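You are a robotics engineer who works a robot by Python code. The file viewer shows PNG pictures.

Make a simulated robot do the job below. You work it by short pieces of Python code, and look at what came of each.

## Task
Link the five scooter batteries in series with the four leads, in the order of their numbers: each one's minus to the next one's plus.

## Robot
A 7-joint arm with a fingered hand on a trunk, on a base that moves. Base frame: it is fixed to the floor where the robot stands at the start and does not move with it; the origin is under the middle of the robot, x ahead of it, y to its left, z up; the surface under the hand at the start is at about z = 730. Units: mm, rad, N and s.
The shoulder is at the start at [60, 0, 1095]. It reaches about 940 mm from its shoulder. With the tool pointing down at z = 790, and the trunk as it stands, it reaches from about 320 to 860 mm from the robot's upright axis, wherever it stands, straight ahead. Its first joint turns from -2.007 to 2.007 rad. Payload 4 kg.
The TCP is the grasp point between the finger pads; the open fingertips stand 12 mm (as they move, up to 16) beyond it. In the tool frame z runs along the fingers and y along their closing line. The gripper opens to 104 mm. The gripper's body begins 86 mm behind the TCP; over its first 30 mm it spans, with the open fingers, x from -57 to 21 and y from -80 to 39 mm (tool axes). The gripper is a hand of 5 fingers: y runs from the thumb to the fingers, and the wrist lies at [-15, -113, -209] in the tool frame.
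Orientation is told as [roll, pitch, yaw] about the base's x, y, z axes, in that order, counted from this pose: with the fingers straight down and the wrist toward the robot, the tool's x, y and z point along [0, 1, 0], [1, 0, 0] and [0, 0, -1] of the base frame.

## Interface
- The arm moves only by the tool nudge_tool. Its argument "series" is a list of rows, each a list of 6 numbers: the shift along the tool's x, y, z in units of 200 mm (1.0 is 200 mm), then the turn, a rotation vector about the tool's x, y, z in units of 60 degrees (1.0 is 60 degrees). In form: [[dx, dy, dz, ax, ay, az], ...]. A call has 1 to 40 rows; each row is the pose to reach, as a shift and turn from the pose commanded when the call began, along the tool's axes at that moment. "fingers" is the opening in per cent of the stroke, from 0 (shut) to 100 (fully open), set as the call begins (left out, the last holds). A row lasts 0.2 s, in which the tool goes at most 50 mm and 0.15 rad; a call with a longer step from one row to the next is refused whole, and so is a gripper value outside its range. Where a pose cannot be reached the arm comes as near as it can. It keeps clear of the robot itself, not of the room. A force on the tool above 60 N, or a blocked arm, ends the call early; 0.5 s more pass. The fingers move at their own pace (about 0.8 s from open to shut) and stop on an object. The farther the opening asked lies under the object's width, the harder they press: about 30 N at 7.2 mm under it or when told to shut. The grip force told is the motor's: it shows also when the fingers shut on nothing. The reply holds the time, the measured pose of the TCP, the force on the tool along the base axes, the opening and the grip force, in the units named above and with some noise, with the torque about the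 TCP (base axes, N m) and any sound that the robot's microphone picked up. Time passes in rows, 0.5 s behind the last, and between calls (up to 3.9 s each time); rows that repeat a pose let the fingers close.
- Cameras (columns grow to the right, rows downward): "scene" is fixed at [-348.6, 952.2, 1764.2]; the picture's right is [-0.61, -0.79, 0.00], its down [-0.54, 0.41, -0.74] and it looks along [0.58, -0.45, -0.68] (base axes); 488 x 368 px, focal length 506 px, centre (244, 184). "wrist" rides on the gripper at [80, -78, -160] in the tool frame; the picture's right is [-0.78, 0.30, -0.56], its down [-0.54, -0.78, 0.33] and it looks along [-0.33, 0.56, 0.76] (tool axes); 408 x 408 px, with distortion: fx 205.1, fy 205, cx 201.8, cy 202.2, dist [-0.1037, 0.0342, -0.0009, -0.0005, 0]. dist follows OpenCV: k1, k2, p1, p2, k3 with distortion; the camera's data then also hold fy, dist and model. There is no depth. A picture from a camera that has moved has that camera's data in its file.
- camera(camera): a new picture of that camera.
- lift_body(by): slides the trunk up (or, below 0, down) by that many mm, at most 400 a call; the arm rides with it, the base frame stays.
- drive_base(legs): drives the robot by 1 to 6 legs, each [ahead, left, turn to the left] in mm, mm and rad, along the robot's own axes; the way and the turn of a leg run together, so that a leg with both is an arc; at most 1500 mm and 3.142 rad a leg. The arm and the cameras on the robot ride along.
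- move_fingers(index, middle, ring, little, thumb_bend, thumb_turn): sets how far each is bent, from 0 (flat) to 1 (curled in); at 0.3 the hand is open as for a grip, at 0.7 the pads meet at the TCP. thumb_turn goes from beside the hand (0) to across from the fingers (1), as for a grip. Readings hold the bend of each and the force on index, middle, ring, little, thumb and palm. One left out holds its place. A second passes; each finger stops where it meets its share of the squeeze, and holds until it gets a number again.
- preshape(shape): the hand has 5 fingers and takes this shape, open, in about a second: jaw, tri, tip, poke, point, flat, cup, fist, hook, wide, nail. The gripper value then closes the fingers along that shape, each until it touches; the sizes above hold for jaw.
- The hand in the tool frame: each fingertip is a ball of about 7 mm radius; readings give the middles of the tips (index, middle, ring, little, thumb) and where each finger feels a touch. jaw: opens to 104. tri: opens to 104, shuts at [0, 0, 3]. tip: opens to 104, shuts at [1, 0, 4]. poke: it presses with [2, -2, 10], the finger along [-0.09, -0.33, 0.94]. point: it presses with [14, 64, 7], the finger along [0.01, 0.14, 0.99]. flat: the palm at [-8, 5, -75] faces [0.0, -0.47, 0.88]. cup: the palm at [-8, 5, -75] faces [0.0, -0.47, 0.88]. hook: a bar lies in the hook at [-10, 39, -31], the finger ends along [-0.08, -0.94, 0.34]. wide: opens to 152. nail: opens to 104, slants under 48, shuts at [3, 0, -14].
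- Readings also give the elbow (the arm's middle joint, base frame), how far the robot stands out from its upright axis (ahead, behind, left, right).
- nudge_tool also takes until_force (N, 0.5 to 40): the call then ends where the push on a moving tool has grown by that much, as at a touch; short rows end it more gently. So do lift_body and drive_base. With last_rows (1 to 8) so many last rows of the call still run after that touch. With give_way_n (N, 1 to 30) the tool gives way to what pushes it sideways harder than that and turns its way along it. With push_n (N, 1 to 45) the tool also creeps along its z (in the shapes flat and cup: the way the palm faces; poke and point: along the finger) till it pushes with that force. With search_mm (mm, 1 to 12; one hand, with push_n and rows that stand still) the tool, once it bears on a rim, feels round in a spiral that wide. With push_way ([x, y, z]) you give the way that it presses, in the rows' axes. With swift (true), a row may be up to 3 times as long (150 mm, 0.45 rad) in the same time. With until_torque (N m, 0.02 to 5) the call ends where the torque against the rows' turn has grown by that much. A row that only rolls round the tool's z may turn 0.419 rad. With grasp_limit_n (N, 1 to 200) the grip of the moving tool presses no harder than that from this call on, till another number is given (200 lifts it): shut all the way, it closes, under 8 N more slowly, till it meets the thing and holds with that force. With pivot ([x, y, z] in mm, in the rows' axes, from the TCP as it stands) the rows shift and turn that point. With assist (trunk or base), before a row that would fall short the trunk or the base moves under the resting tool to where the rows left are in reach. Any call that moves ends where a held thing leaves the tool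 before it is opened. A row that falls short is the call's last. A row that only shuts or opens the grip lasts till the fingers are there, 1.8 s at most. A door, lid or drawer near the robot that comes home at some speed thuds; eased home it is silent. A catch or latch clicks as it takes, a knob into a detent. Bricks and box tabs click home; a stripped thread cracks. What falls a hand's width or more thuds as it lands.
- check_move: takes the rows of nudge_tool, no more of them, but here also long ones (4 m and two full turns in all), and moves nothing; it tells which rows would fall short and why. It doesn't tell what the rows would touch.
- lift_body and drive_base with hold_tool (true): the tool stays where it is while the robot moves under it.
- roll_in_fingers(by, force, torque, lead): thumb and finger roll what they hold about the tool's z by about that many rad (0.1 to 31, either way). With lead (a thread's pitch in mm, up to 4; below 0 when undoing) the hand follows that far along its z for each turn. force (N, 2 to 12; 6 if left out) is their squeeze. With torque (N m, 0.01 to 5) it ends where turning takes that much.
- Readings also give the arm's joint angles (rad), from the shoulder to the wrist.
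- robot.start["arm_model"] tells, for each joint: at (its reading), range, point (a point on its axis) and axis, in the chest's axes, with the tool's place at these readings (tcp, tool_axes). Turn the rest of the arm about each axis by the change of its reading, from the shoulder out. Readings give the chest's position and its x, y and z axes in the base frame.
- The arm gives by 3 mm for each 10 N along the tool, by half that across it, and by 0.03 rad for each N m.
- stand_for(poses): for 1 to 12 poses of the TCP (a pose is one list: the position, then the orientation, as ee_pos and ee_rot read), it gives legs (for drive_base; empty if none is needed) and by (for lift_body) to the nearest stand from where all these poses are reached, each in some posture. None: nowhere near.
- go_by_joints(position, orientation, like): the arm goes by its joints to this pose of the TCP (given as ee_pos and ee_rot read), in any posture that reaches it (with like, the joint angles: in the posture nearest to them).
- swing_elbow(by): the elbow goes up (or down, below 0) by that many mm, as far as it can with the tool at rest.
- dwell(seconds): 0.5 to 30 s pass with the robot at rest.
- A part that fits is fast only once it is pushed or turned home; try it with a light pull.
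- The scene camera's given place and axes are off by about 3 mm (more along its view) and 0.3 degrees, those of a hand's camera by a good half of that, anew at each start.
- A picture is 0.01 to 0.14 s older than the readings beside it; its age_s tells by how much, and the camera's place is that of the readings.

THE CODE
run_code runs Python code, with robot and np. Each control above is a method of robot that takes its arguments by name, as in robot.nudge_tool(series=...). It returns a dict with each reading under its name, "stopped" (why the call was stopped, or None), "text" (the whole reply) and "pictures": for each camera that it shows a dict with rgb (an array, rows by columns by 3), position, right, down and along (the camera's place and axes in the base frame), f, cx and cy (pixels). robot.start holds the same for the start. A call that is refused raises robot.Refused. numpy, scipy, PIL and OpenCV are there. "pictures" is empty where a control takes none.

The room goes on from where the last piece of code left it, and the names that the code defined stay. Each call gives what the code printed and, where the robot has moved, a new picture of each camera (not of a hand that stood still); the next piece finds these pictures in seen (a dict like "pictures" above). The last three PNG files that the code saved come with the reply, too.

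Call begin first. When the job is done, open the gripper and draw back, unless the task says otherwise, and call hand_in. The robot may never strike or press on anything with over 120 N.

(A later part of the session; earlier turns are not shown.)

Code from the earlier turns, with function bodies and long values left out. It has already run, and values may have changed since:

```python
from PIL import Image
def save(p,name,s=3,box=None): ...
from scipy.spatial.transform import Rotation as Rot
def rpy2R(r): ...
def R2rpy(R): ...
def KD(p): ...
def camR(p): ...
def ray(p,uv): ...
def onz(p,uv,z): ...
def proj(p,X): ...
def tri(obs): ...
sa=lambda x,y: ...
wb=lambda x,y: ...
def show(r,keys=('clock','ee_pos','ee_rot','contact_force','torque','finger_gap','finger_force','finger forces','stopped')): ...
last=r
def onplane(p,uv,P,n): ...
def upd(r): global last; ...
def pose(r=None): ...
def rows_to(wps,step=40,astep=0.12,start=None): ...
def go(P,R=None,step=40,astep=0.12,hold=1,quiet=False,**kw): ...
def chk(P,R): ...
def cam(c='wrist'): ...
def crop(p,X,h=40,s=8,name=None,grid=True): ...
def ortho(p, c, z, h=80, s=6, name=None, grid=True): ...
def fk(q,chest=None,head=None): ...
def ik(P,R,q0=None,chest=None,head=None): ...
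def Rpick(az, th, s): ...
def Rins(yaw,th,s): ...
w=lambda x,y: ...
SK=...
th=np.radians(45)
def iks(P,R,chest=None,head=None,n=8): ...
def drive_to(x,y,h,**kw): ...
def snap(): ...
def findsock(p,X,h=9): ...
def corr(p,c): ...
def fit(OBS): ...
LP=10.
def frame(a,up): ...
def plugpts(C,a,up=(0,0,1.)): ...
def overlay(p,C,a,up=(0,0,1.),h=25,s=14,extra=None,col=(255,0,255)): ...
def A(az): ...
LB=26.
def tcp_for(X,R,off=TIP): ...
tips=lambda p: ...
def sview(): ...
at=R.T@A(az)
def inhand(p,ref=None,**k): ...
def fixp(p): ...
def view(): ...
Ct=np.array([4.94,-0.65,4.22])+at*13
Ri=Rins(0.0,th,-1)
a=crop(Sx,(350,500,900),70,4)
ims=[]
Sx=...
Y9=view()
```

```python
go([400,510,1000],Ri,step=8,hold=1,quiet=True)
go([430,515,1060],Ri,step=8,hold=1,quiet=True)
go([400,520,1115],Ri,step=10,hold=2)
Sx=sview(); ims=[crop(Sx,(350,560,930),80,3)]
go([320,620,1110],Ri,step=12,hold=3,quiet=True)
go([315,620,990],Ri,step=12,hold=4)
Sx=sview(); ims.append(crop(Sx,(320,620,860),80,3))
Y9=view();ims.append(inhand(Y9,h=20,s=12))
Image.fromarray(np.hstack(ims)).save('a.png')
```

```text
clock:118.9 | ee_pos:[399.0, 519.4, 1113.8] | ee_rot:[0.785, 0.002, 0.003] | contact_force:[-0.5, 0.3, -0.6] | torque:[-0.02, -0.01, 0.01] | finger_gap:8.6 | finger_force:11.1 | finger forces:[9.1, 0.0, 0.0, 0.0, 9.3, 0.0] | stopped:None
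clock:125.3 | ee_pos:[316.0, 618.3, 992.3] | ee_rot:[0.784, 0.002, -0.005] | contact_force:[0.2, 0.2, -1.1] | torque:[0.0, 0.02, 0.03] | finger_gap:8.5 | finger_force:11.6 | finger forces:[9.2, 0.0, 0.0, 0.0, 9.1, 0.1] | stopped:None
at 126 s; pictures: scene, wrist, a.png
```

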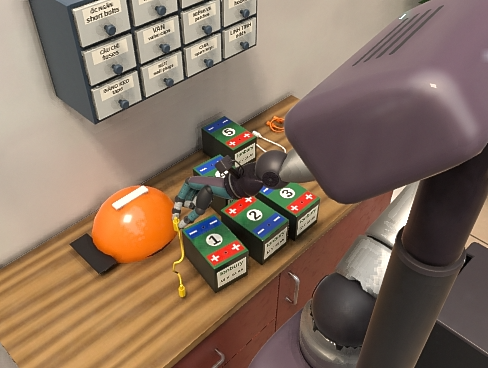

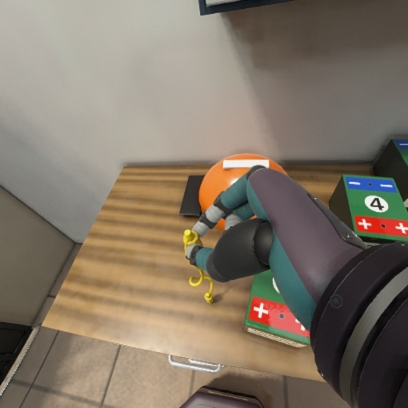

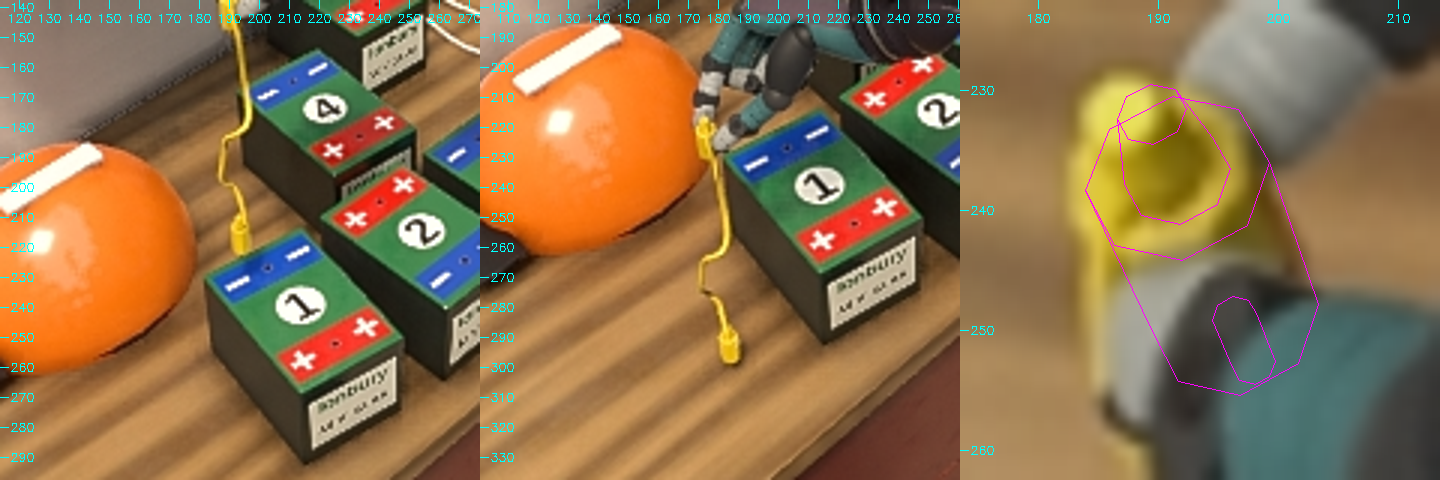

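```python
def pin_t(): return Ct+at*(LB/2+LP)
def Ralign(yaw,s=-1):
    R=Rins(yaw,th,s); v=R@at; ax=np.cross(v,[0,0,-1.]); 
    return Rot.from_rotvec(ax/np.linalg.norm(ax)*np.arcsin(np.linalg.norm(ax))).as_matrix()@R if np.linalg.norm(ax)>1e-6 else R
ims=[]
for P in [(335,630,945),(360,610,900)]:
    go(P,Ri,step=10,hold=1,quiet=True); Sx=sview(); ims.append(crop(Sx,(350,600,820),60,4))
go(SK['1-']+[0,0,15]-Ri@pin_t(),Ri,step=10,hold=3)
Y9=view();Sx=sview(); ims.append(crop(Sx,(350,600,820),60,4))
Image.fromarray(np.hstack(ims)).save('a.png')
Image.fromarray(np.hstack([inhand(Sx,Y9,h=14,s=20,extra=[SK['1-']]),crop(Sx,Y9['P']+Y9['R']@Ct,14,20),inhand(Y9,h=20,s=14,extra=[SK['1-']])])).save('b.png')
```

```text
clock:137.0 | ee_pos:[394.3, 503.6, 879.7] | ee_rot:[0.784, 0.0, -0.003] | contact_force:[0.0, -0.3, -0.5] | torque:[0.03, 0.01, -0.02] | finger_gap:8.5 | finger_force:11.4 | finger forces:[8.9, 0.1, 0.0, 0.0, 8.6, 0.0] | stopped:None
at 137 s; pictures: scene, wrist, a.png, b.png
```

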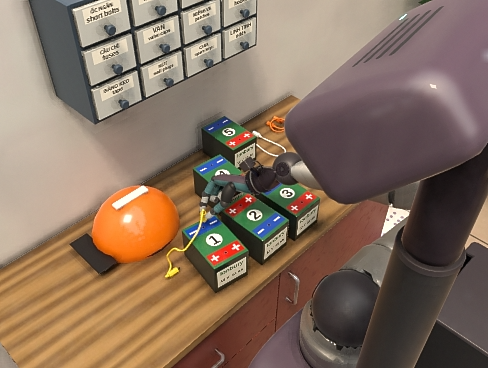

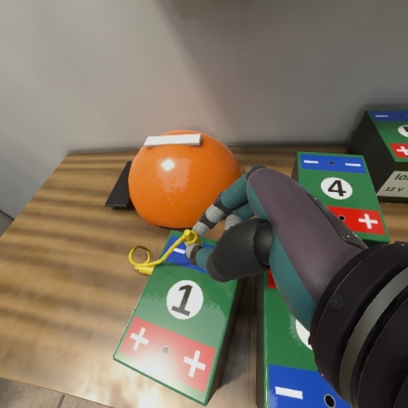

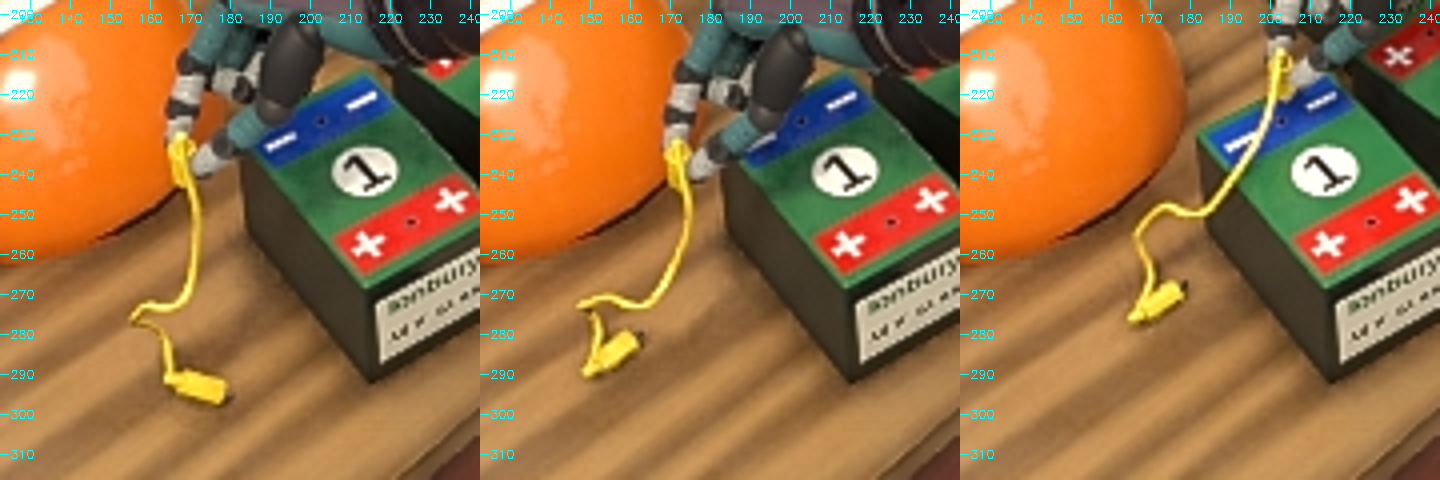

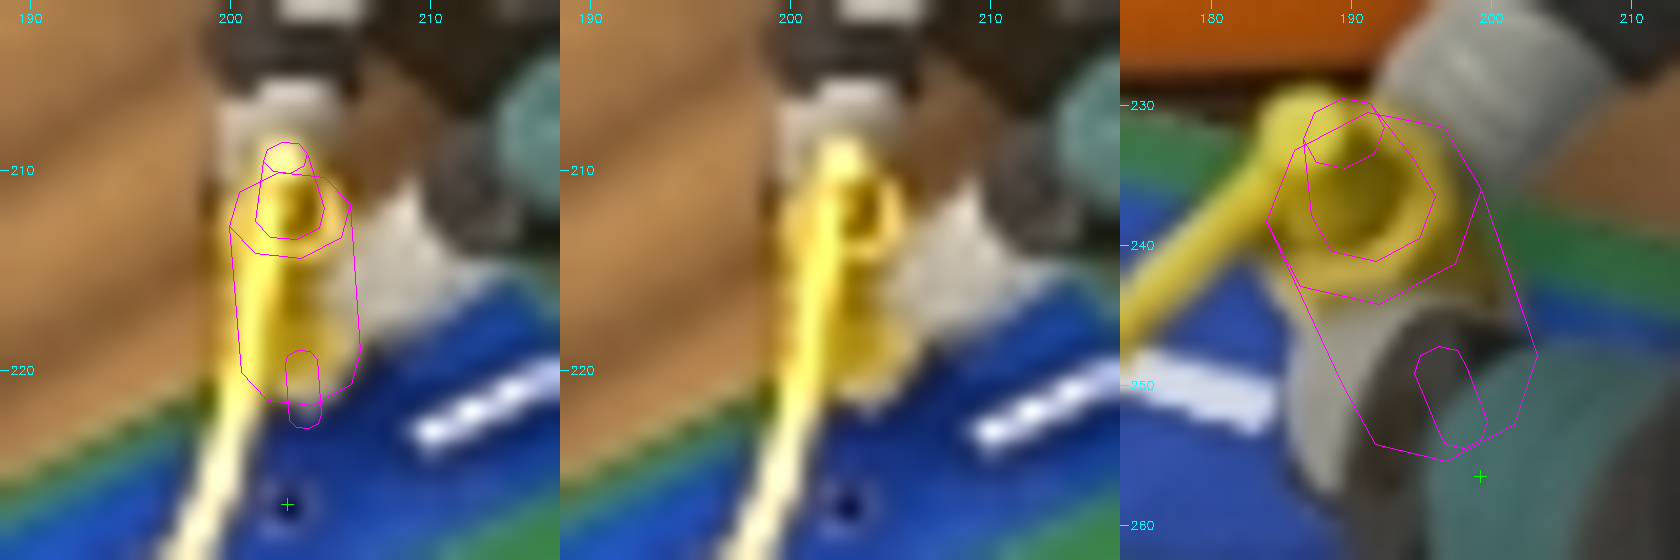

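```python
pt=pin_t().copy()
at=np.array([-np.sin(np.radians(48.5)),0,np.cos(np.radians(48.5))]); Ct=pt-at*23+np.array([0,0.3,0])
Ri=Ralign(0.0); print(R2rpy(Ri))
def goc(P,R,n=2,tol=0.6,**k):
    # go, then trim using the steadier camera-derived pose
    global last
    go(P,R,quiet=True,**k)
    for i in range(n):
        v=view(); e=np.array(P)-v['P']
        if np.linalg.norm(e)<tol: break
        rows=rows_to([(P,R)],start=(v['P'],v['R'])); upd(robot.nudge_tool(series=rows+[rows[-1]]*1))
    v=view(); print('err',np.array(P)-v['P']); return v
def rel(d,step=2,R=None,hold=1,**kw):
    R=pose()[1] if R is None else R
    d=np.array(d,float); n=int(max(1,np.ceil(np.linalg.norm(d)/step)))
    rows=[[float(t) for t in R.T@d*(i+1)/n/200]+[0,0,0] for i in range(n)]
    r=upd(robot.nudge_tool(series=rows+[rows[-1]]*hold,**kw)); show(r); return r
Y9=goc(SK['1-']+[0,0,5]-Ri@pin_t(),Ri,step=5,hold=2);Sx=sview()
a=np.hstack([inhand(Sx,Y9,h=14,s=20,extra=[SK['1-']]),inhand(Y9,h=20,s=14,extra=[SK['1-']])])
r=rel([0,0,-15],1,until_force=3)
Y9=view();Sx=sview();print('pin',Y9['P']+Y9['R']@pin_t()-SK['1-'])
Image.fromarray(np.vstack([a,np.hstack([inhand(Sx,Y9,h=14,s=20,extra=[SK['1-']]),inhand(Y9,h=20,s=14,extra=[SK['1-']])])])).save('a.png')
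```

```text
[0.85 0.   0.  ]
err [-0.54  0.19  2.3 ]
clock:141.7 | ee_pos:[398.9, 504.5, 858.5] | ee_rot:[0.852, 0.004, 0.008] | contact_force:[-0.6, -0.5, 0.1] | torque:[-0.01, -0.02, 0.03] | finger_gap:0.0 | finger_force:13.3 | finger forces:[0.1, 0.0, 0.0, 0.1, 0.0, 0.0] | stopped:stopped in row 9: the held thing left the tool; the commanded pose is now the measured one
pin [ 0.46  1.16 -3.26]
at 142 s; pictures: scene, wrist, a.png
```

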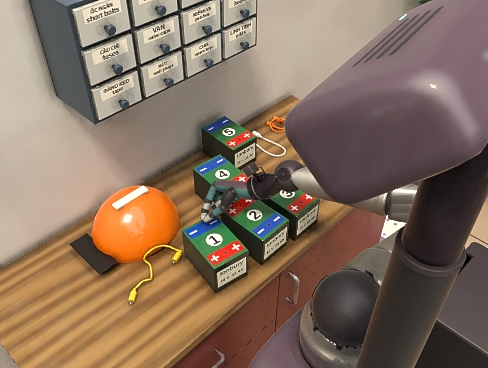

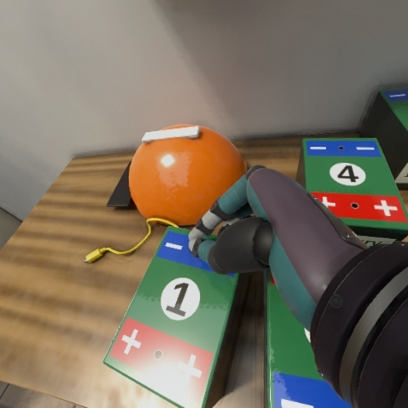

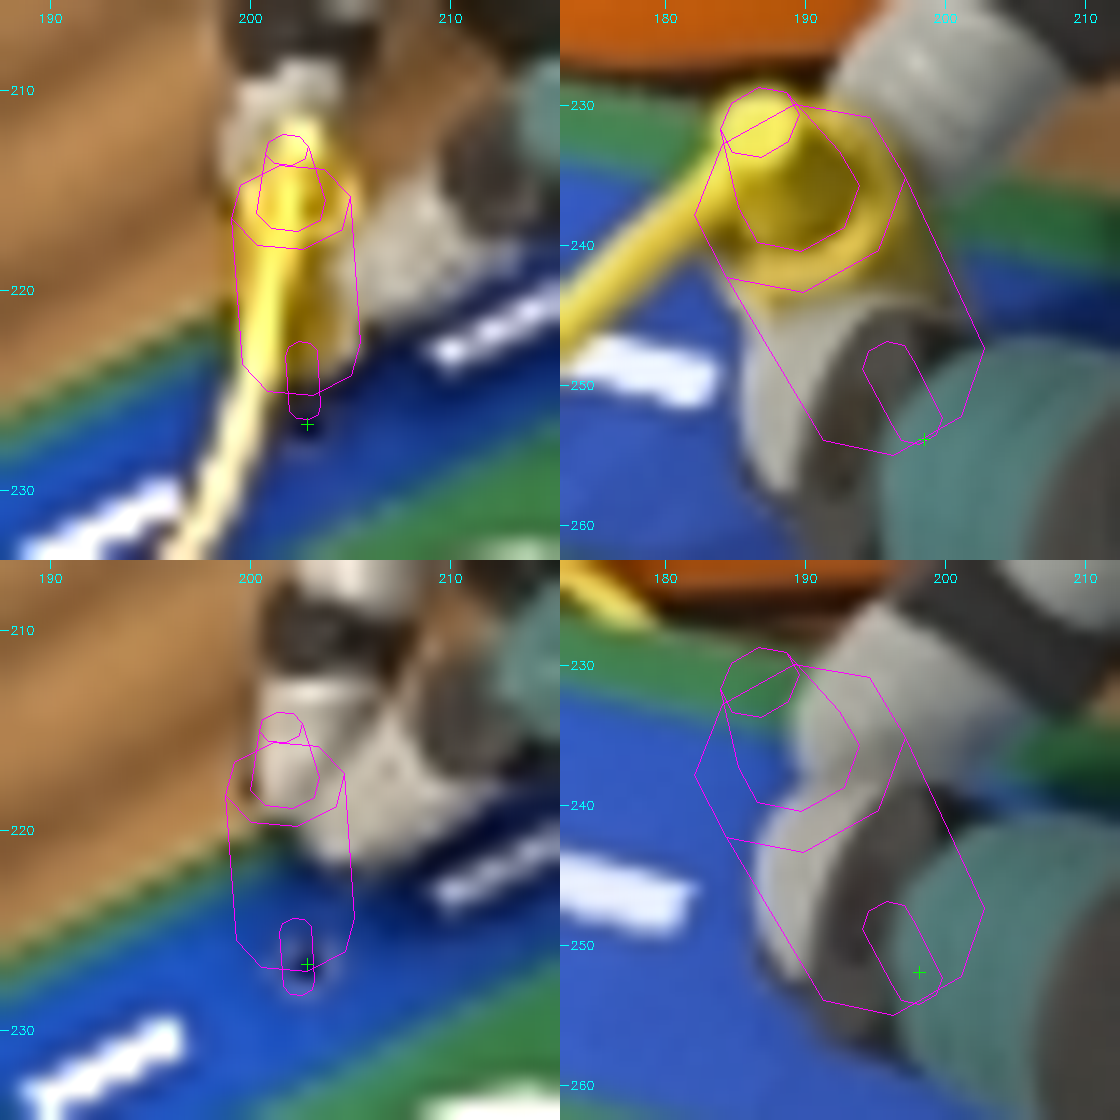

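```python
rel([0,0,60],20)
go([380,600,950],rpy2R([0.2,0,-0.3]),quiet=True,fingers=30)
go([390,660,880],rpy2R([0,0,-0.3]),hold=3)
Y1=view();Sx=sview()
a=ortho(Y1,(390,675),737,120,3);b=ortho(Sx,(390,675),737,120,3)
Image.fromarray(np.hstack([a,b])).save('a.png')
```

```text
clock:143.9 | ee_pos:[398.4, 503.7, 918.4] | ee_rot:[0.852, 0.004, 0.008] | contact_force:[0.6, 0.4, -0.8] | torque:[-0.02, 0.01, 0.0] | finger_gap:0.0 | finger_force:24.6 | finger forces:[0.1, 0.0, 0.1, 0.1, 0.1, 0.0] | stopped:None
clock:147.6 | ee_pos:[389.5, 661.7, 880.4] | ee_rot:[-0.004, -0.004, -0.298] | contact_force:[0.4, 0.5, 0.0] | torque:[0.02, 0.01, -0.01] | finger_gap:31.3 | finger_force:0.0 | finger forces:[0.0, 0.0, 0.1, 0.1, 0.1, 0.0] | stopped:None
at 148 s; pictures: scene, wrist, a.png
```

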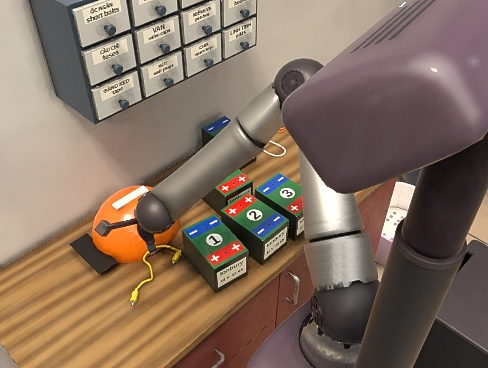

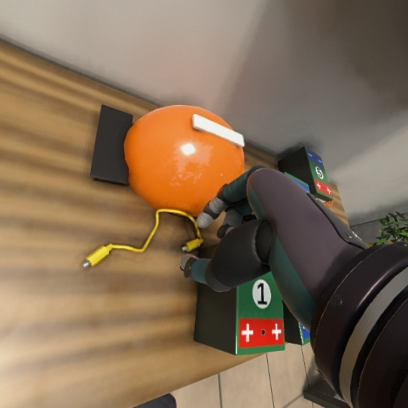

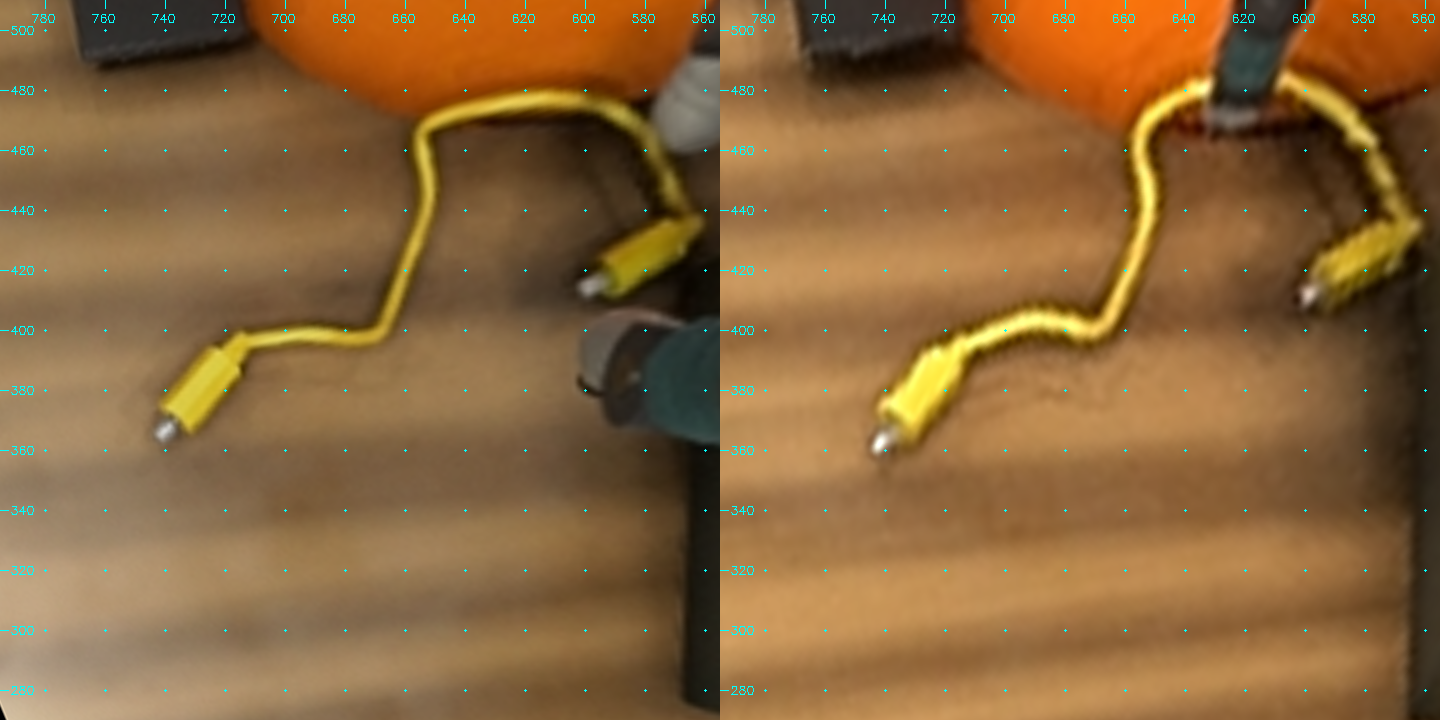

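```python
def Rtilt(yaw,roll,pitch=0):
    # roll about the pinch line, then pitch about the (horizontal) plug axis
    return Rot.from_euler('z',yaw).as_matrix()@Rot.from_euler('y',pitch).as_matrix()@rpy2R([roll,0,0])
X0=np.array([290,720,0.])
go([290,720,800],Rtilt(0,0),quiet=True,fingers=16)
for roll,pitch in [(0,0),(0,-0.17),(0,0.17),(-0.785,0),(-0.785,-0.17),(0.5,0),(0.785,0)]:
    R=Rtilt(0,roll,pitch)
    go(tcp_for(X0+[0,0,765],R),R,quiet=True,astep=0.14)
    go(tcp_for(X0+[0,0,750],R),R,quiet=True,hold=1,until_force=2)
    r=go(tcp_for(X0+[0,0,730],R),R,quiet=True,step=1.5,until_force=2) if not last['stopped'] else last
    v=view(); print('##',roll,pitch,tips(v)[:,2],r['finger forces'],r['contact_force'])
    rel([0,0,20],20,hold=0)
```

```text
clock:153.9 | ee_pos:[290.2, 720.6, 743.6] | ee_rot:[0.003, 0.002, -0.002] | contact_force:[0.2, 0.6, -1.2] | torque:[0.0, -0.02, -0.02] | finger_gap:17.4 | finger_force:0.1 | finger forces:[0.0, 0.0, 0.1, 0.0, 0.0, 0.1] | stopped:stopped in row 11: the force on the tool changed by as much as was asked; the commanded pose now lies on the row's line, as far along as the tool got
## 0 0 [738.06 739.63] [0.0, 0.0, 0.1, 0.0, 0.0, 0.1] [0.2, 0.6, -1.2]
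clock:154.5 | ee_pos:[288.5, 720.6, 762.4] | ee_rot:[0.001, 0.0, -0.002] | contact_force:[-0.2, 0.3, -0.3] | torque:[0.02, 0.03, 0.0] | finger_gap:17.4 | finger_force:0.1 | finger forces:[0.1, 0.0, 0.0, 0.1, 0.0, 0.0] | stopped:None
clock:158.8 | ee_pos:[290.1, 718.2, 745.5] | ee_rot:[-0.002, -0.161, -0.002] | contact_force:[-0.3, -0.1, 1.2] | torque:[-0.03, -0.02, 0.0] | finger_gap:15.4 | finger_force:0.2 | finger forces:[0.0, 0.0, 0.1, 0.0, 1.1, 0.0] | stopped:stopped in row 9: the force on the tool changed by as much as was asked; the commanded pose now lies on the row's line, as far along as the tool got
## 0 -0.17 [743.31 739.79] [0.0, 0.0, 0.1, 0.0, 1.1, 0.0] [-0.3, -0.1, 1.2]
clock:159.8 | ee_pos:[289.1, 720.4, 765.2] | ee_rot:[0.0, -0.161, -0.002] | contact_force:[0.6, 0.0, -0.8] | torque:[0.01, -0.01, 0.06] | finger_gap:16.1 | finger_force:0.0 | finger forces:[0.0, 0.0, 0.0, 0.0, 0.1, 0.0] | stopped:None
clock:164.1 | ee_pos:[291.4, 720.2, 744.4] | ee_rot:[0.002, 0.173, 0.002] | contact_force:[0.1, -0.2, -0.5] | torque:[0.03, 0.0, 0.0] | finger_gap:16.0 | finger_force:0.1 | finger forces:[0.0, 0.1, 0.0, 0.1, 0.0, 0.0] | stopped:stopped in row 8: the force on the tool changed by as much as was asked; the commanded pose now lies on the row's line, as far along as the tool got
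## 0 0.17 [738.63 744.93] [0.0, 0.1, 0.0, 0.1, 0.0, 0.0] [0.1, -0.2, -0.5]
clock:164.8 | ee_pos:[290.0, 718.9, 764.4] | ee_rot:[0.002, 0.173, 0.002] | contact_force:[-0.4, -0.6, -0.7] | torque:[0.01, 0.02, -0.01] | finger_gap:16.0 | finger_force:0.0 | finger forces:[0.1, 0.0, 0.0, 0.0, 0.0, 0.0] | stopped:None
clock:170.7 | ee_pos:[291.1, 720.9, 740.1] | ee_rot:[-0.785, -0.005, 0.002] | contact_force:[-0.3, -0.3, 0.0] | torque:[-0.03, 0.02, 0.0] | finger_gap:16.0 | finger_force:0.1 | finger forces:[0.0, 0.0, 0.1, 0.0, 0.4, 0.1] | stopped:stopped in row 10: the force on the tool changed by as much as was asked; the commanded pose now lies on the row's line, as far along as the tool got
## -0.785 0 [738.04 740.09] [0.0, 0.0, 0.1, 0.0, 0.4, 0.1] [-0.3, -0.3, 0.0]
clock:171.3 | ee_pos:[292.5, 720.1, 761.5] | ee_rot:[-0.784, -0.006, 0.003] | contact_force:[0.0, -0.3, 0.1] | torque:[-0.02, 0.01, -0.02] | finger_gap:16.0 | finger_force:0.0 | finger forces:[0.0, 0.0, 0.0, 0.1, 0.0, 0.1] | stopped:None
clock:175.2 | ee_pos:[288.1, 723.1, 744.3] | ee_rot:[-0.786, -0.174, -0.006] | contact_force:[0.4, 0.5, 0.7] | torque:[0.0, 0.01, -0.01] | finger_gap:16.0 | finger_force:0.0 | finger forces:[0.1, 0.0, 0.0, 0.0, 0.5, 0.1] | stopped:stopped in row 8: the force on the tool changed by as much as was asked; the commanded pose now lies on the row's line, as far along as the tool got
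## -0.785 -0.17 [743.71 740.6 ] [0.1, 0.0, 0.0, 0.0, 0.5, 0.1] [0.4, 0.5, 0.7]
clock:175.9 | ee_pos:[287.6, 723.5, 763.2] | ee_rot:[-0.786, -0.176, -0.006] | contact_force:[-0.9, 0.0, 0.5] | torque:[-0.01, 0.03, -0.04] | finger_gap:16.0 | finger_force:0.1 | finger forces:[0.0, 0.1, 0.0, 0.1, 0.0, 0.0] | stopped:None
clock:183.5 | ee_pos:[290.7, 718.5, 742.4] | ee_rot:[0.499, 0.004, -0.001] | contact_force:[0.8, 0.3, 0.4] | torque:[0.02, 0.0, 0.02] | finger_gap:16.0 | finger_force:0.0 | finger forces:[0.0, 0.1, 0.1, 0.0, 0.7, 0.0] | stopped:stopped in row 9: the force on the tool changed by as much as was asked; the commanded pose now lies on the row's line, as far along as the tool got
## 0.5 0 [739.8 741.9] [0.0, 0.1, 0.1, 0.0, 0.7, 0.0] [0.8, 0.3, 0.4]
clock:184.5 | ee_pos:[290.7, 718.9, 763.6] | ee_rot:[0.504, 0.0, 0.005] | contact_force:[0.2, -1.1, -0.1] | torque:[-0.01, -0.01, -0.03] | finger_gap:16.5 | finger_force:0.0 | finger forces:[0.1, 0.1, 0.0, 0.0, 0.0, 0.1] | stopped:None
clock:189.2 | ee_pos:[288.5, 716.6, 742.3] | ee_rot:[0.779, -0.001, 0.0] | contact_force:[-0.5, 0.4, -0.5] | torque:[0.0, -0.01, -0.03] | finger_gap:17.0 | finger_force:0.2 | finger forces:[0.0, 0.0, 0.0, 0.0, 0.4, 0.0] | stopped:stopped in row 9: the force on the tool changed by as much as was asked; the commanded pose now lies on the row's line, as far along as the tool got
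## 0.785 0 [740.1  740.71] [0.0, 0.0, 0.0, 0.0, 0.4, 0.0] [-0.5, 0.4, -0.5]
clock:189.8 | ee_pos:[288.6, 716.2, 760.9] | ee_rot:[0.779, -0.001, 0.0] | contact_force:[-0.1, 1.2, -0.3] | torque:[-0.02, -0.02, 0.0] | finger_gap:17.0 | finger_force:0.1 | finger forces:[0.0, 0.0, 0.0, 0.1, 0.0, 0.0] | stopped:None
at 190 s; pictures: scene, wrist
```

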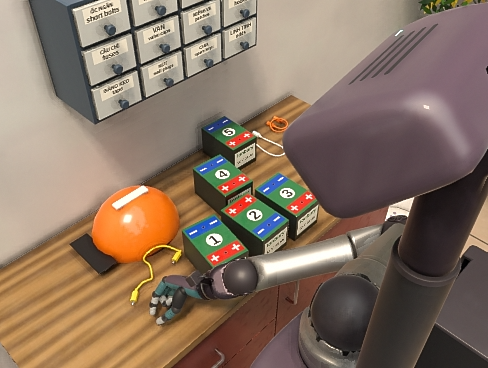

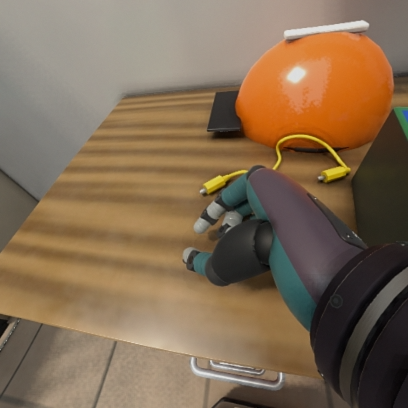

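```python
Yb=view()
Image.fromarray(np.hstack([overlay(Y1,[381,728,738],A(132),h=20,s=14),overlay(Yb,[381,728,738],A(132),h=20,s=14),overlay(Sx,[381,728,738],A(132),h=14,s=20)])).save('a.png')
go([290,720,790],Rtilt(0,0),quiet=True)
upd(robot.preshape(shape='nail'))
upd(robot.nudge_tool(series=[[0]*6]*3,fingers=16));print(last['fingertips'])
TN=np.array([2,0,-14.])
for roll,pitch in [(0,0),(-0.785,0),(0.785,0)]:
    R=Rtilt(0,roll,pitch)
    go(tcp_for(X0+[0,0,775],R,TN),R,quiet=True,astep=0.14)
    go(tcp_for(X0+[0,0,755],R,TN),R,quiet=True,hold=1,until_force=2)
    r=go(tcp_for(X0+[0,0,730],R,TN),R,quiet=True,step=1.5,until_force=2) if not last['stopped'] else last
    v=view(); print('##',roll,pitch,tips(v)[:,2],r['finger forces'],r['contact_force'])
    if roll<0: Image.fromarray(np.hstack([crop(v,(210,240),40,7),crop(sview(),X0+[0,0,750],20,14)])).save('b.png')
    rel([0,0,25],25,hold=0)
```

```text
[[2.5, 14.9, -13.6], [-9.0, -4.1, -47.7], [-24.7, -7.4, -54.7], [-36.6, -8.5, -61.6], [2.9, -16.5, -14.7]]
clock:201.1 | ee_pos:[290.5, 718.2, 722.5] | ee_rot:[0.003, -0.01, 0.0] | contact_force:[0.9, 0.2, 1.0] | torque:[0.0, 0.0, -0.01] | finger_gap:17.2 | finger_force:0.0 | finger forces:[0.5, 0.0, 0.0, 0.0, 0.0, 0.0] | stopped:stopped in row 16: the force on the tool changed by as much as was asked; the commanded pose now lies on the row's line, as far along as the tool got
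## 0 0 [736.8  737.23] [0.5, 0.0, 0.0, 0.0, 0.0, 0.0] [0.9, 0.2, 1.0]
clock:201.8 | ee_pos:[291.0, 716.0, 748.6] | ee_rot:[0.003, -0.01, 0.0] | contact_force:[0.8, -0.1, -0.6] | torque:[0.02, -0.02, 0.02] | finger_gap:17.2 | finger_force:0.0 | finger forces:[0.1, 0.0, 0.0, 0.0, 0.0, 0.0] | stopped:None
clock:208.2 | ee_pos:[289.2, 708.8, 730.0] | ee_rot:[-0.783, -0.001, 0.002] | contact_force:[-1.3, -0.1, 0.4] | torque:[-0.04, 0.03, 0.02] | finger_gap:17.2 | finger_force:0.0 | finger forces:[0.0, 0.0, 0.0, 0.0, 0.2, 0.1] | stopped:stopped in row 14: the force on the tool changed by as much as was asked; the commanded pose now lies on the row's line, as far along as the tool got
## -0.785 0 [737.11 738.52] [0.0, 0.0, 0.0, 0.0, 0.2, 0.1] [-1.3, -0.1, 0.4]
clock:208.9 | ee_pos:[287.8, 709.3, 755.9] | ee_rot:[-0.783, -0.001, 0.002] | contact_force:[-0.5, 0.6, 0.4] | torque:[0.0, -0.02, -0.01] | finger_gap:17.2 | finger_force:0.1 | finger forces:[0.1, 0.0, 0.0, 0.0, 0.1, 0.0] | stopped:None
clock:214.0 | ee_pos:[286.1, 726.7, 756.3] | ee_rot:[0.56, 0.024, 0.006] | contact_force:[-1.1, 0.1, 0.3] | torque:[0.03, 0.0, 0.03] | finger_gap:17.2 | finger_force:0.0 | finger forces:[0.1, 0.0, 0.0, 0.0, 0.0, 0.0] | stopped:stopped in row 13: the arm was blocked (arm near the robot's body); the commanded pose is now the measured one
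## 0.785 0 [765.69 766.86] [0.0, 0.1, 0.1, 0.1, 0.0, 0.0] [-0.6, -0.5, 0.3]
clock:216.3 | ee_pos:[287.2, 726.8, 777.4] | ee_rot:[0.645, 0.011, 0.007] | contact_force:[-0.4, -0.1, 0.2] | torque:[0.03, -0.05, -0.01] | finger_gap:17.2 | finger_force:0.1 | finger forces:[0.1, 0.0, 0.1, 0.1, 0.0, 0.0] | stopped:None
at 216 s; pictures: scene, wrist, a.png, b.png
```

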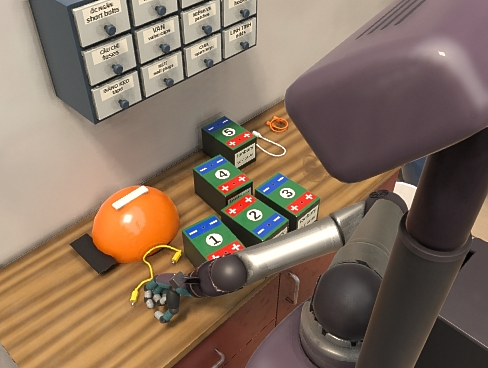

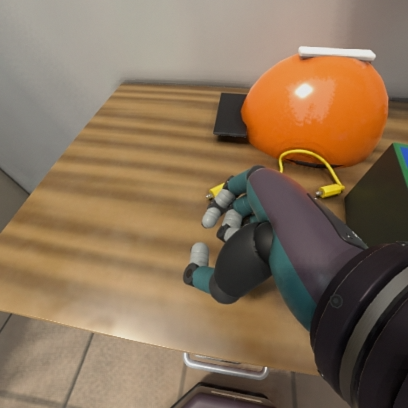

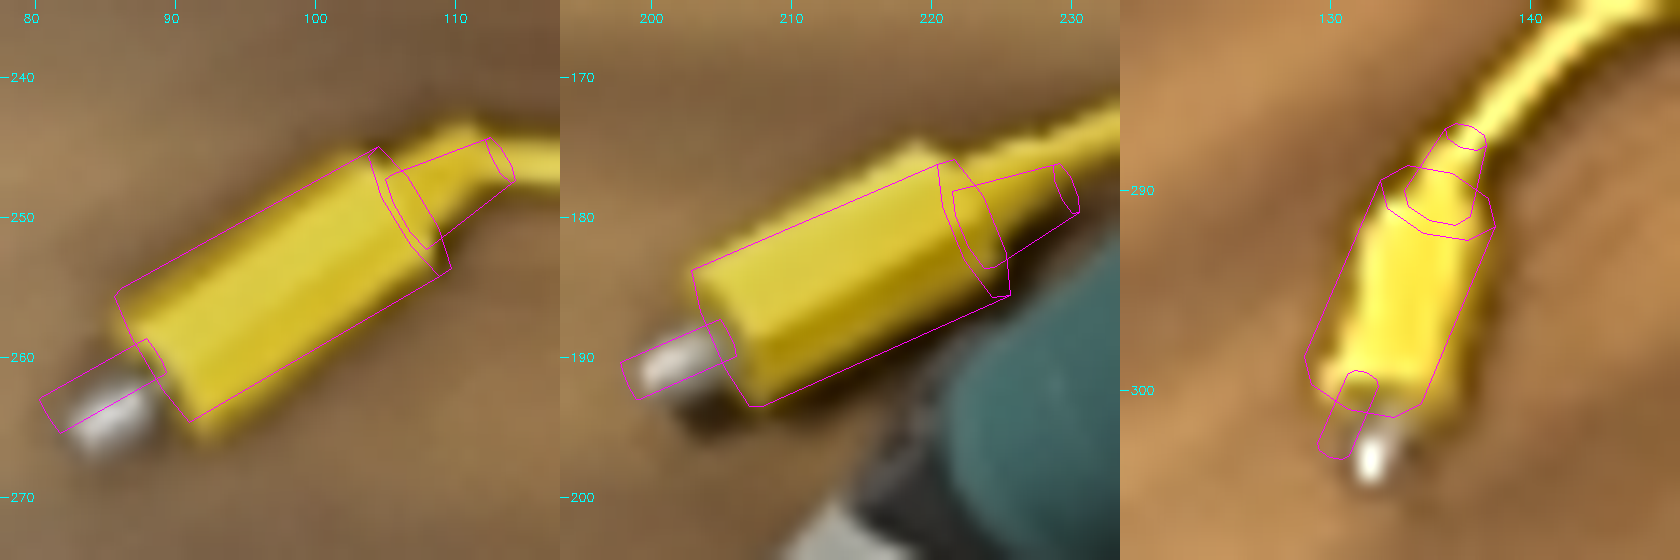

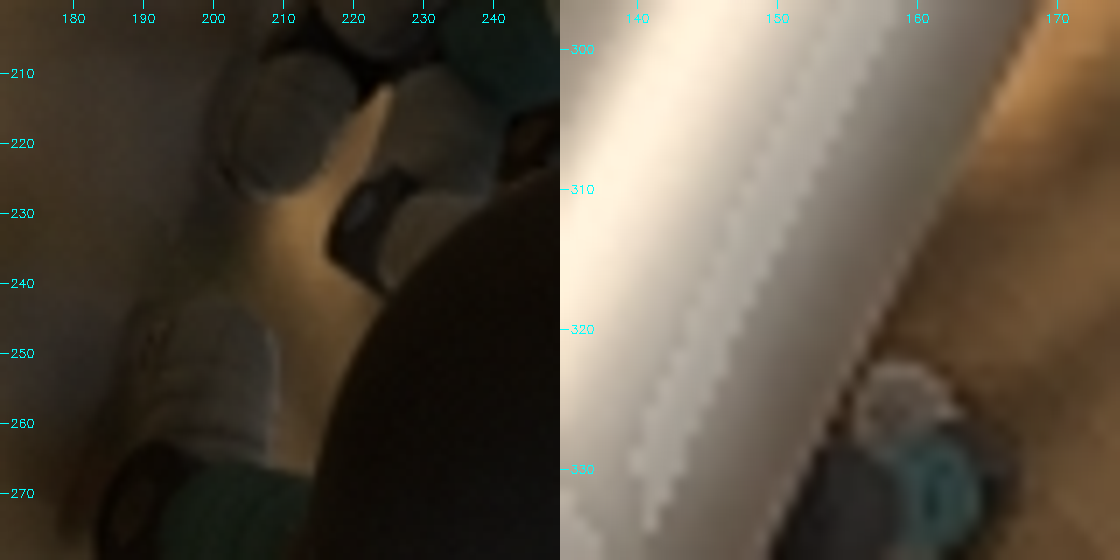

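```python
print(last['joint angles'],last['elbow'],last['chest position'])
print(fk(last['joint angles'])[2])
rel([0,0,80],20)
r=upd(robot.swing_elbow(by=300));print(r['joint angles'],r['elbow'])
r=go([330,690,870],rpy2R([0,0,0.8]));print(r['joint angles'],r['elbow'])
Sx=sview()
for n in ['1+','1-','2+','2-','3+','3-','4+']: print(n,findsock(Sx,SK[n])[0]-SK[n])
```

```text
[1.216, 1.913, 1.086, 2.19, -2.798, 0.738, 1.817] [67.1, 261.4, 993.4] [-148.2, 540.6, 1110.7]
[[ -89.7   549.   1010.84]
 [ -89.6   549.01 1110.84]
 [ -42.09  462.37 1075.5 ]
 [  69.01  260.07  993.15]
 [ 103.39  365.14  974.99]
 [ 176.44  588.25  936.27]
 [ 218.02  622.1   891.19]]
clock:217.7 | ee_pos:[286.2, 727.4, 857.5] | ee_rot:[0.645, 0.013, 0.007] | contact_force:[-0.1, -0.1, -0.4] | torque:[0.02, 0.0, -0.02] | finger_gap:17.2 | finger_force:0.2 | finger forces:[0.0, 0.1, 0.1, 0.0, 0.0, 0.0] | stopped:None
[1.007, 1.318, 1.058, 2.307, -2.838, 0.614, 2.463] [131.9, 293.9, 1200.3]
clock:222.2 | ee_pos:[331.9, 688.3, 869.0] | ee_rot:[0.001, -0.001, 0.8] | contact_force:[0.4, -0.1, -0.3] | torque:[0.0, 0.02, -0.04] | finger_gap:17.2 | finger_force:0.1 | finger forces:[0.1, 0.1, 0.0, 0.1, 0.1, 0.0] | stopped:None
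[0.649, 0.794, 0.75, 2.075, -2.442, 0.061, 1.587] [129.1, 429.8, 1359.2]
1+ [0.42 0.08 0.  ]
1- [-0.22  0.23  0.  ]
2+ [-0.26  0.25  0.  ]
2- [ 0.44 -0.05  0.  ]
3+ [-0.17  0.    0.  ]
3- [0.28 0.47 0.  ]
4+ [ 5.74 -5.34  0.  ]
at 222 s; pictures: scene, wrist
```

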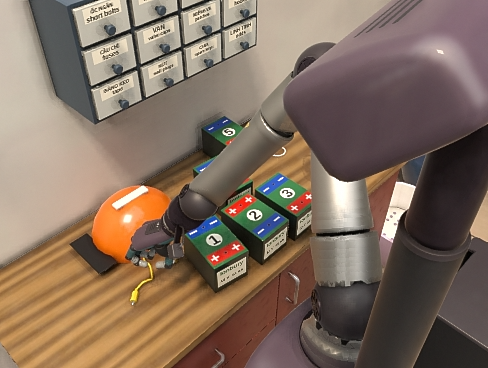

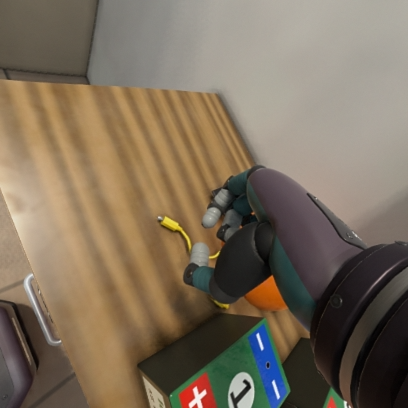

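```python
def gj(P,R,like=None):
    q,e=ik(np.array(P,float),R,like if like is not None else [0,0.7,0,2.0,0,0,0]); print('ik',q,e)
    r=upd(robot.go_by_joints(position=[float(t) for t in P],orientation=[float(t) for t in R2rpy(R)],like=[float(t) for t in q])); show(r); print(r['joint angles'],r['elbow']); return r
go([330,690,950],rpy2R([0,0,0.8]),quiet=True)
gj([335,690,950],rpy2R([0,0,0.8]),[0.2,0.6,0.3,2.0,0,0.1,-0.7])
go([370,715,800],rpy2R([0,0,0.84]),hold=3,fingers=26);print(last['joint angles'],last['elbow'],last['fingertips'])
Y2=view()
Image.fromarray(np.hstack([ortho(Y2,(380,728),737,35,9),ortho(Y1,(380,728),737,35,9)])).save('a.png')
```

```text
ik [ 0.69  0.55  0.81  2.05  0.12  0.17 -0.83] 0.008250876376693334
clock:227.3 | ee_pos:[334.1, 690.0, 950.0] | ee_rot:[-0.005, 0.004, 0.798] | contact_force:[-0.1, 0.5, -0.7] | torque:[0.01, -0.02, 0.03] | finger_gap:17.2 | finger_force:0.1 | finger forces:[0.0, 0.1, 0.0, 0.0, 0.1, 0.0] | stopped:None
[0.689, 0.555, 0.812, 2.056, 0.059, 0.168, -0.771] [64.5, 455.6, 1411.6]
clock:229.0 | ee_pos:[370.6, 716.5, 798.0] | ee_rot:[0.004, -0.002, 0.844] | contact_force:[-0.1, -0.4, -0.5] | torque:[0.0, 0.03, 0.02] | finger_gap:26.3 | finger_force:0.0 | finger forces:[0.0, 0.0, 0.0, 0.0, 0.1, 0.1] | stopped:None
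[0.454, 1.012, 0.593, 1.874, -0.075, -0.087, -0.841] [193.3, 458.7, 1300.1] [[2.6, 21.3, -13.9], [-9.0, -4.1, -47.7], [-24.7, -7.4, -54.7], [-36.4, -8.6, -60.7], [2.0, -21.1, -15.1]]
at 229 s; pictures: scene, wrist, a.png
```

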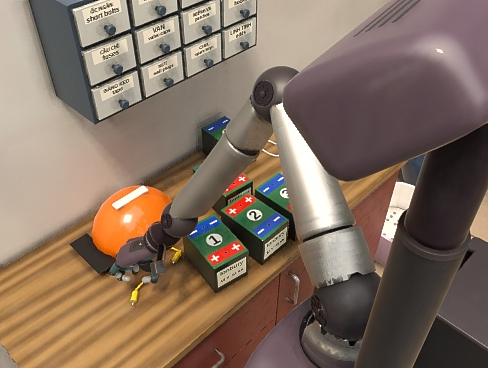

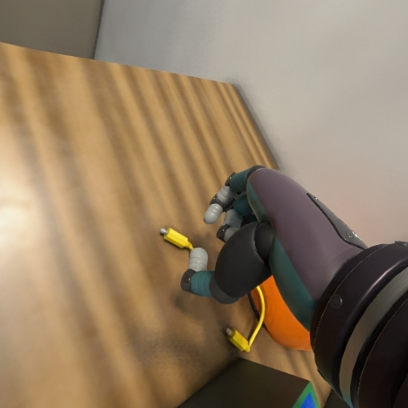

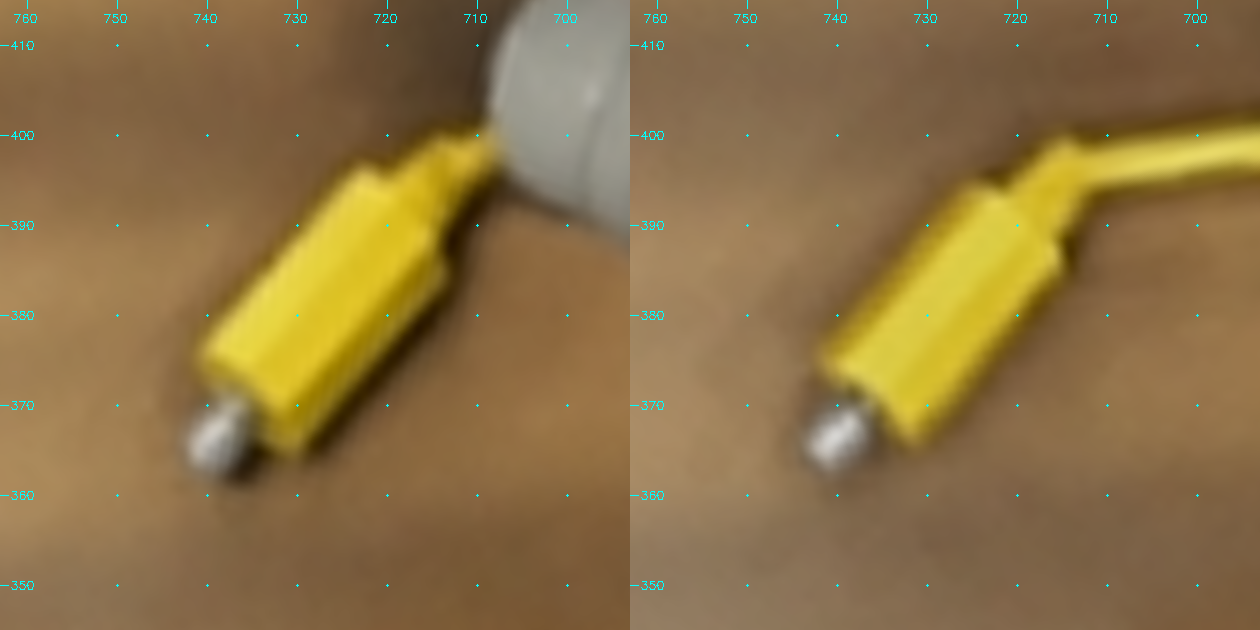

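```python
TN=np.array([2.3,0,-14.4])
az=139;C=np.array([380.5,727,737.]);Rp=Rpick(np.radians(az),np.pi/2,1)
Y3=goc(tcp_for(C+[0,0,12],Rp,TN),Rp,step=15,hold=2,n=1)
a=overlay(Y3,C,A(az),h=28,s=10,extra=tips(Y3))
rel([0,0,-16],1.5,until_force=2)
Y4=view();print(tips(Y4))
r=upd(robot.nudge_tool(series=[[0]*6]*8,fingers=0,grasp_limit_n=5,push_n=3));show(r);print(r['fingertips'])
Y5=view();print(tips(Y5))
Image.fromarray(np.hstack([a,overlay(Y4,C,A(az),h=28,s=10),overlay(Y5,C,A(az),h=28,s=10,extra=tips(Y5))])).save('a.png')
```

```text
err [-0.79  0.2   1.38]
clock:233.4 | ee_pos:[383.4, 724.8, 723.1] | ee_rot:[-0.007, -0.001, 0.855] | contact_force:[-1.1, -1.2, 0.9] | torque:[0.04, 0.0, -0.03] | finger_gap:26.7 | finger_force:0.0 | finger forces:[1.0, 0.1, 0.1, 0.1, 0.0, 0.0] | stopped:stopped in row 9: the force on the tool changed by as much as was asked; the commanded pose now lies on the row's line, as far along as the tool got
[[395.22 742.58 738.22]
 [367.89 710.16 739.51]]
clock:236.6 | ee_pos:[383.2, 725.5, 723.5] | ee_rot:[-0.002, 0.0, 0.857] | contact_force:[-1.0, -0.7, 2.7] | torque:[0.04, -0.02, 0.02] | finger_gap:10.2 | finger_force:5.0 | finger forces:[7.3, 0.1, 0.1, 0.0, 6.2, 0.1] | stopped:None
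[[2.6, 11.0, -14.1], [-9.8, -2.7, -57.3], [-24.4, -6.2, -63.4], [-36.5, -5.7, -69.7], [2.4, -13.7, -15.6]]
[[387.39 735.38 736.63]
 [371.34 716.6  738.15]]
at 237 s; pictures: scene, wrist, a.png
```

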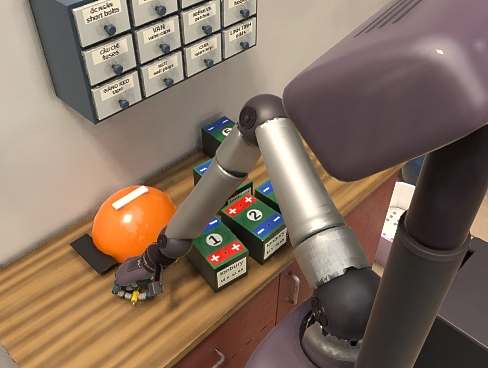

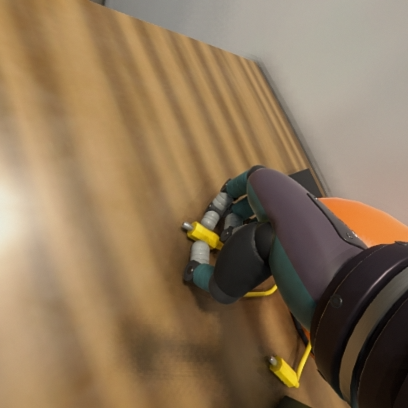

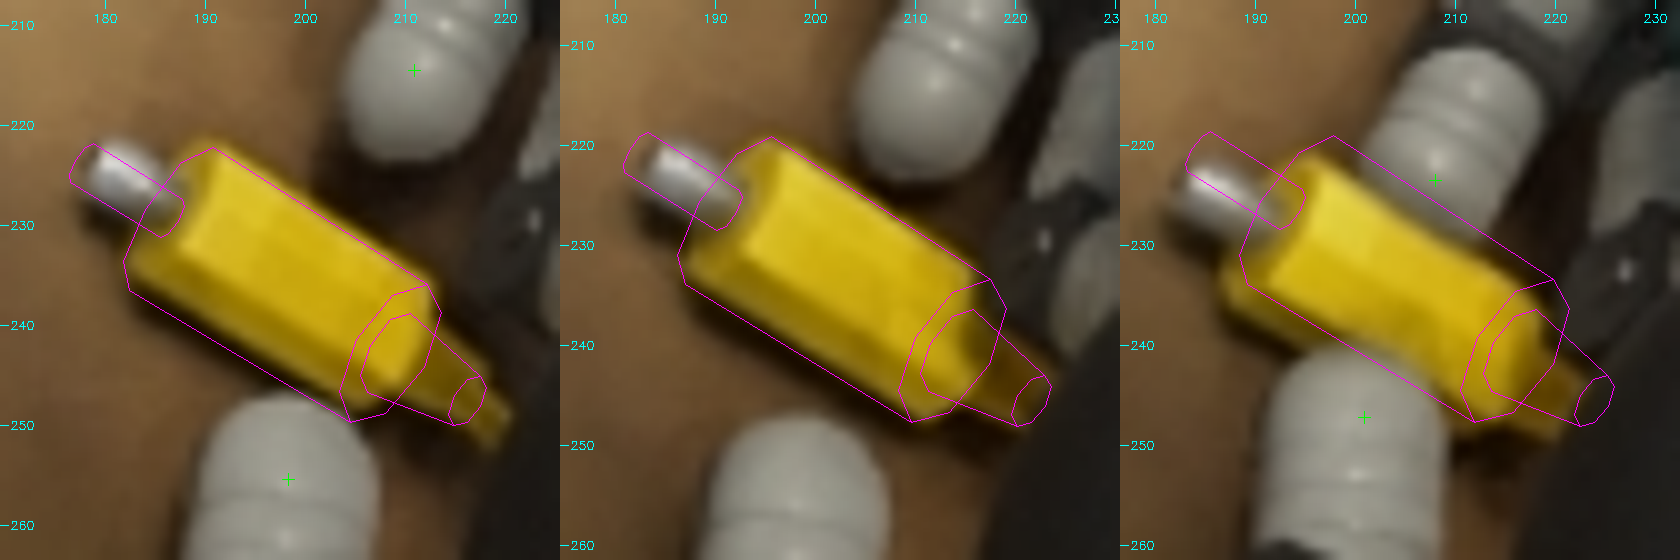

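```python
LB=25.5;RB=7.2;LP=8.5
rel([0,0,20],8)
R2=Rpick(np.radians(-140),np.pi/2,1)
chk(tcp_for([305,690,757],R2,TN),R2)
q,e=ik(tcp_for([305,690,757],R2,TN),R2);print(q,e,fk(q)[2])
```

```text
clock:237.6 | ee_pos:[383.6, 725.9, 741.4] | ee_rot:[-0.005, 0.001, 0.858] | contact_force:[0.4, 0.6, -0.4] | torque:[0.01, 0.0, 0.02] | finger_gap:10.1 | finger_force:5.0 | finger forces:[4.7, 0.0, 0.0, 0.0, 4.7, 0.1] | stopped:None
every row is in reach
fingertips at the last pose, as now bent (base frame): [[296.0, 698.0, 757.0], [315.0, 695.0, 800.0], [328.0, 704.0, 807.0], [338.0, 711.0, 812.0], [313.0, 680.0, 758.0]]
[ 0.53  1.33  0.75  1.51 -0.31  0.9  -2.  ] 0.009179088531479746 [[ -89.46  551.12 1012.09]
 [ -89.35  551.24 1112.09]
 [   5.17  512.8  1136.63]
 [ 225.89  423.2  1194.08]
 [ 278.78  484.32 1116.53]
 [ 391.17  614.12  951.8 ]
 [ 364.1   646.4   895.86]]
at 238 s; pictures: scene, wrist
```

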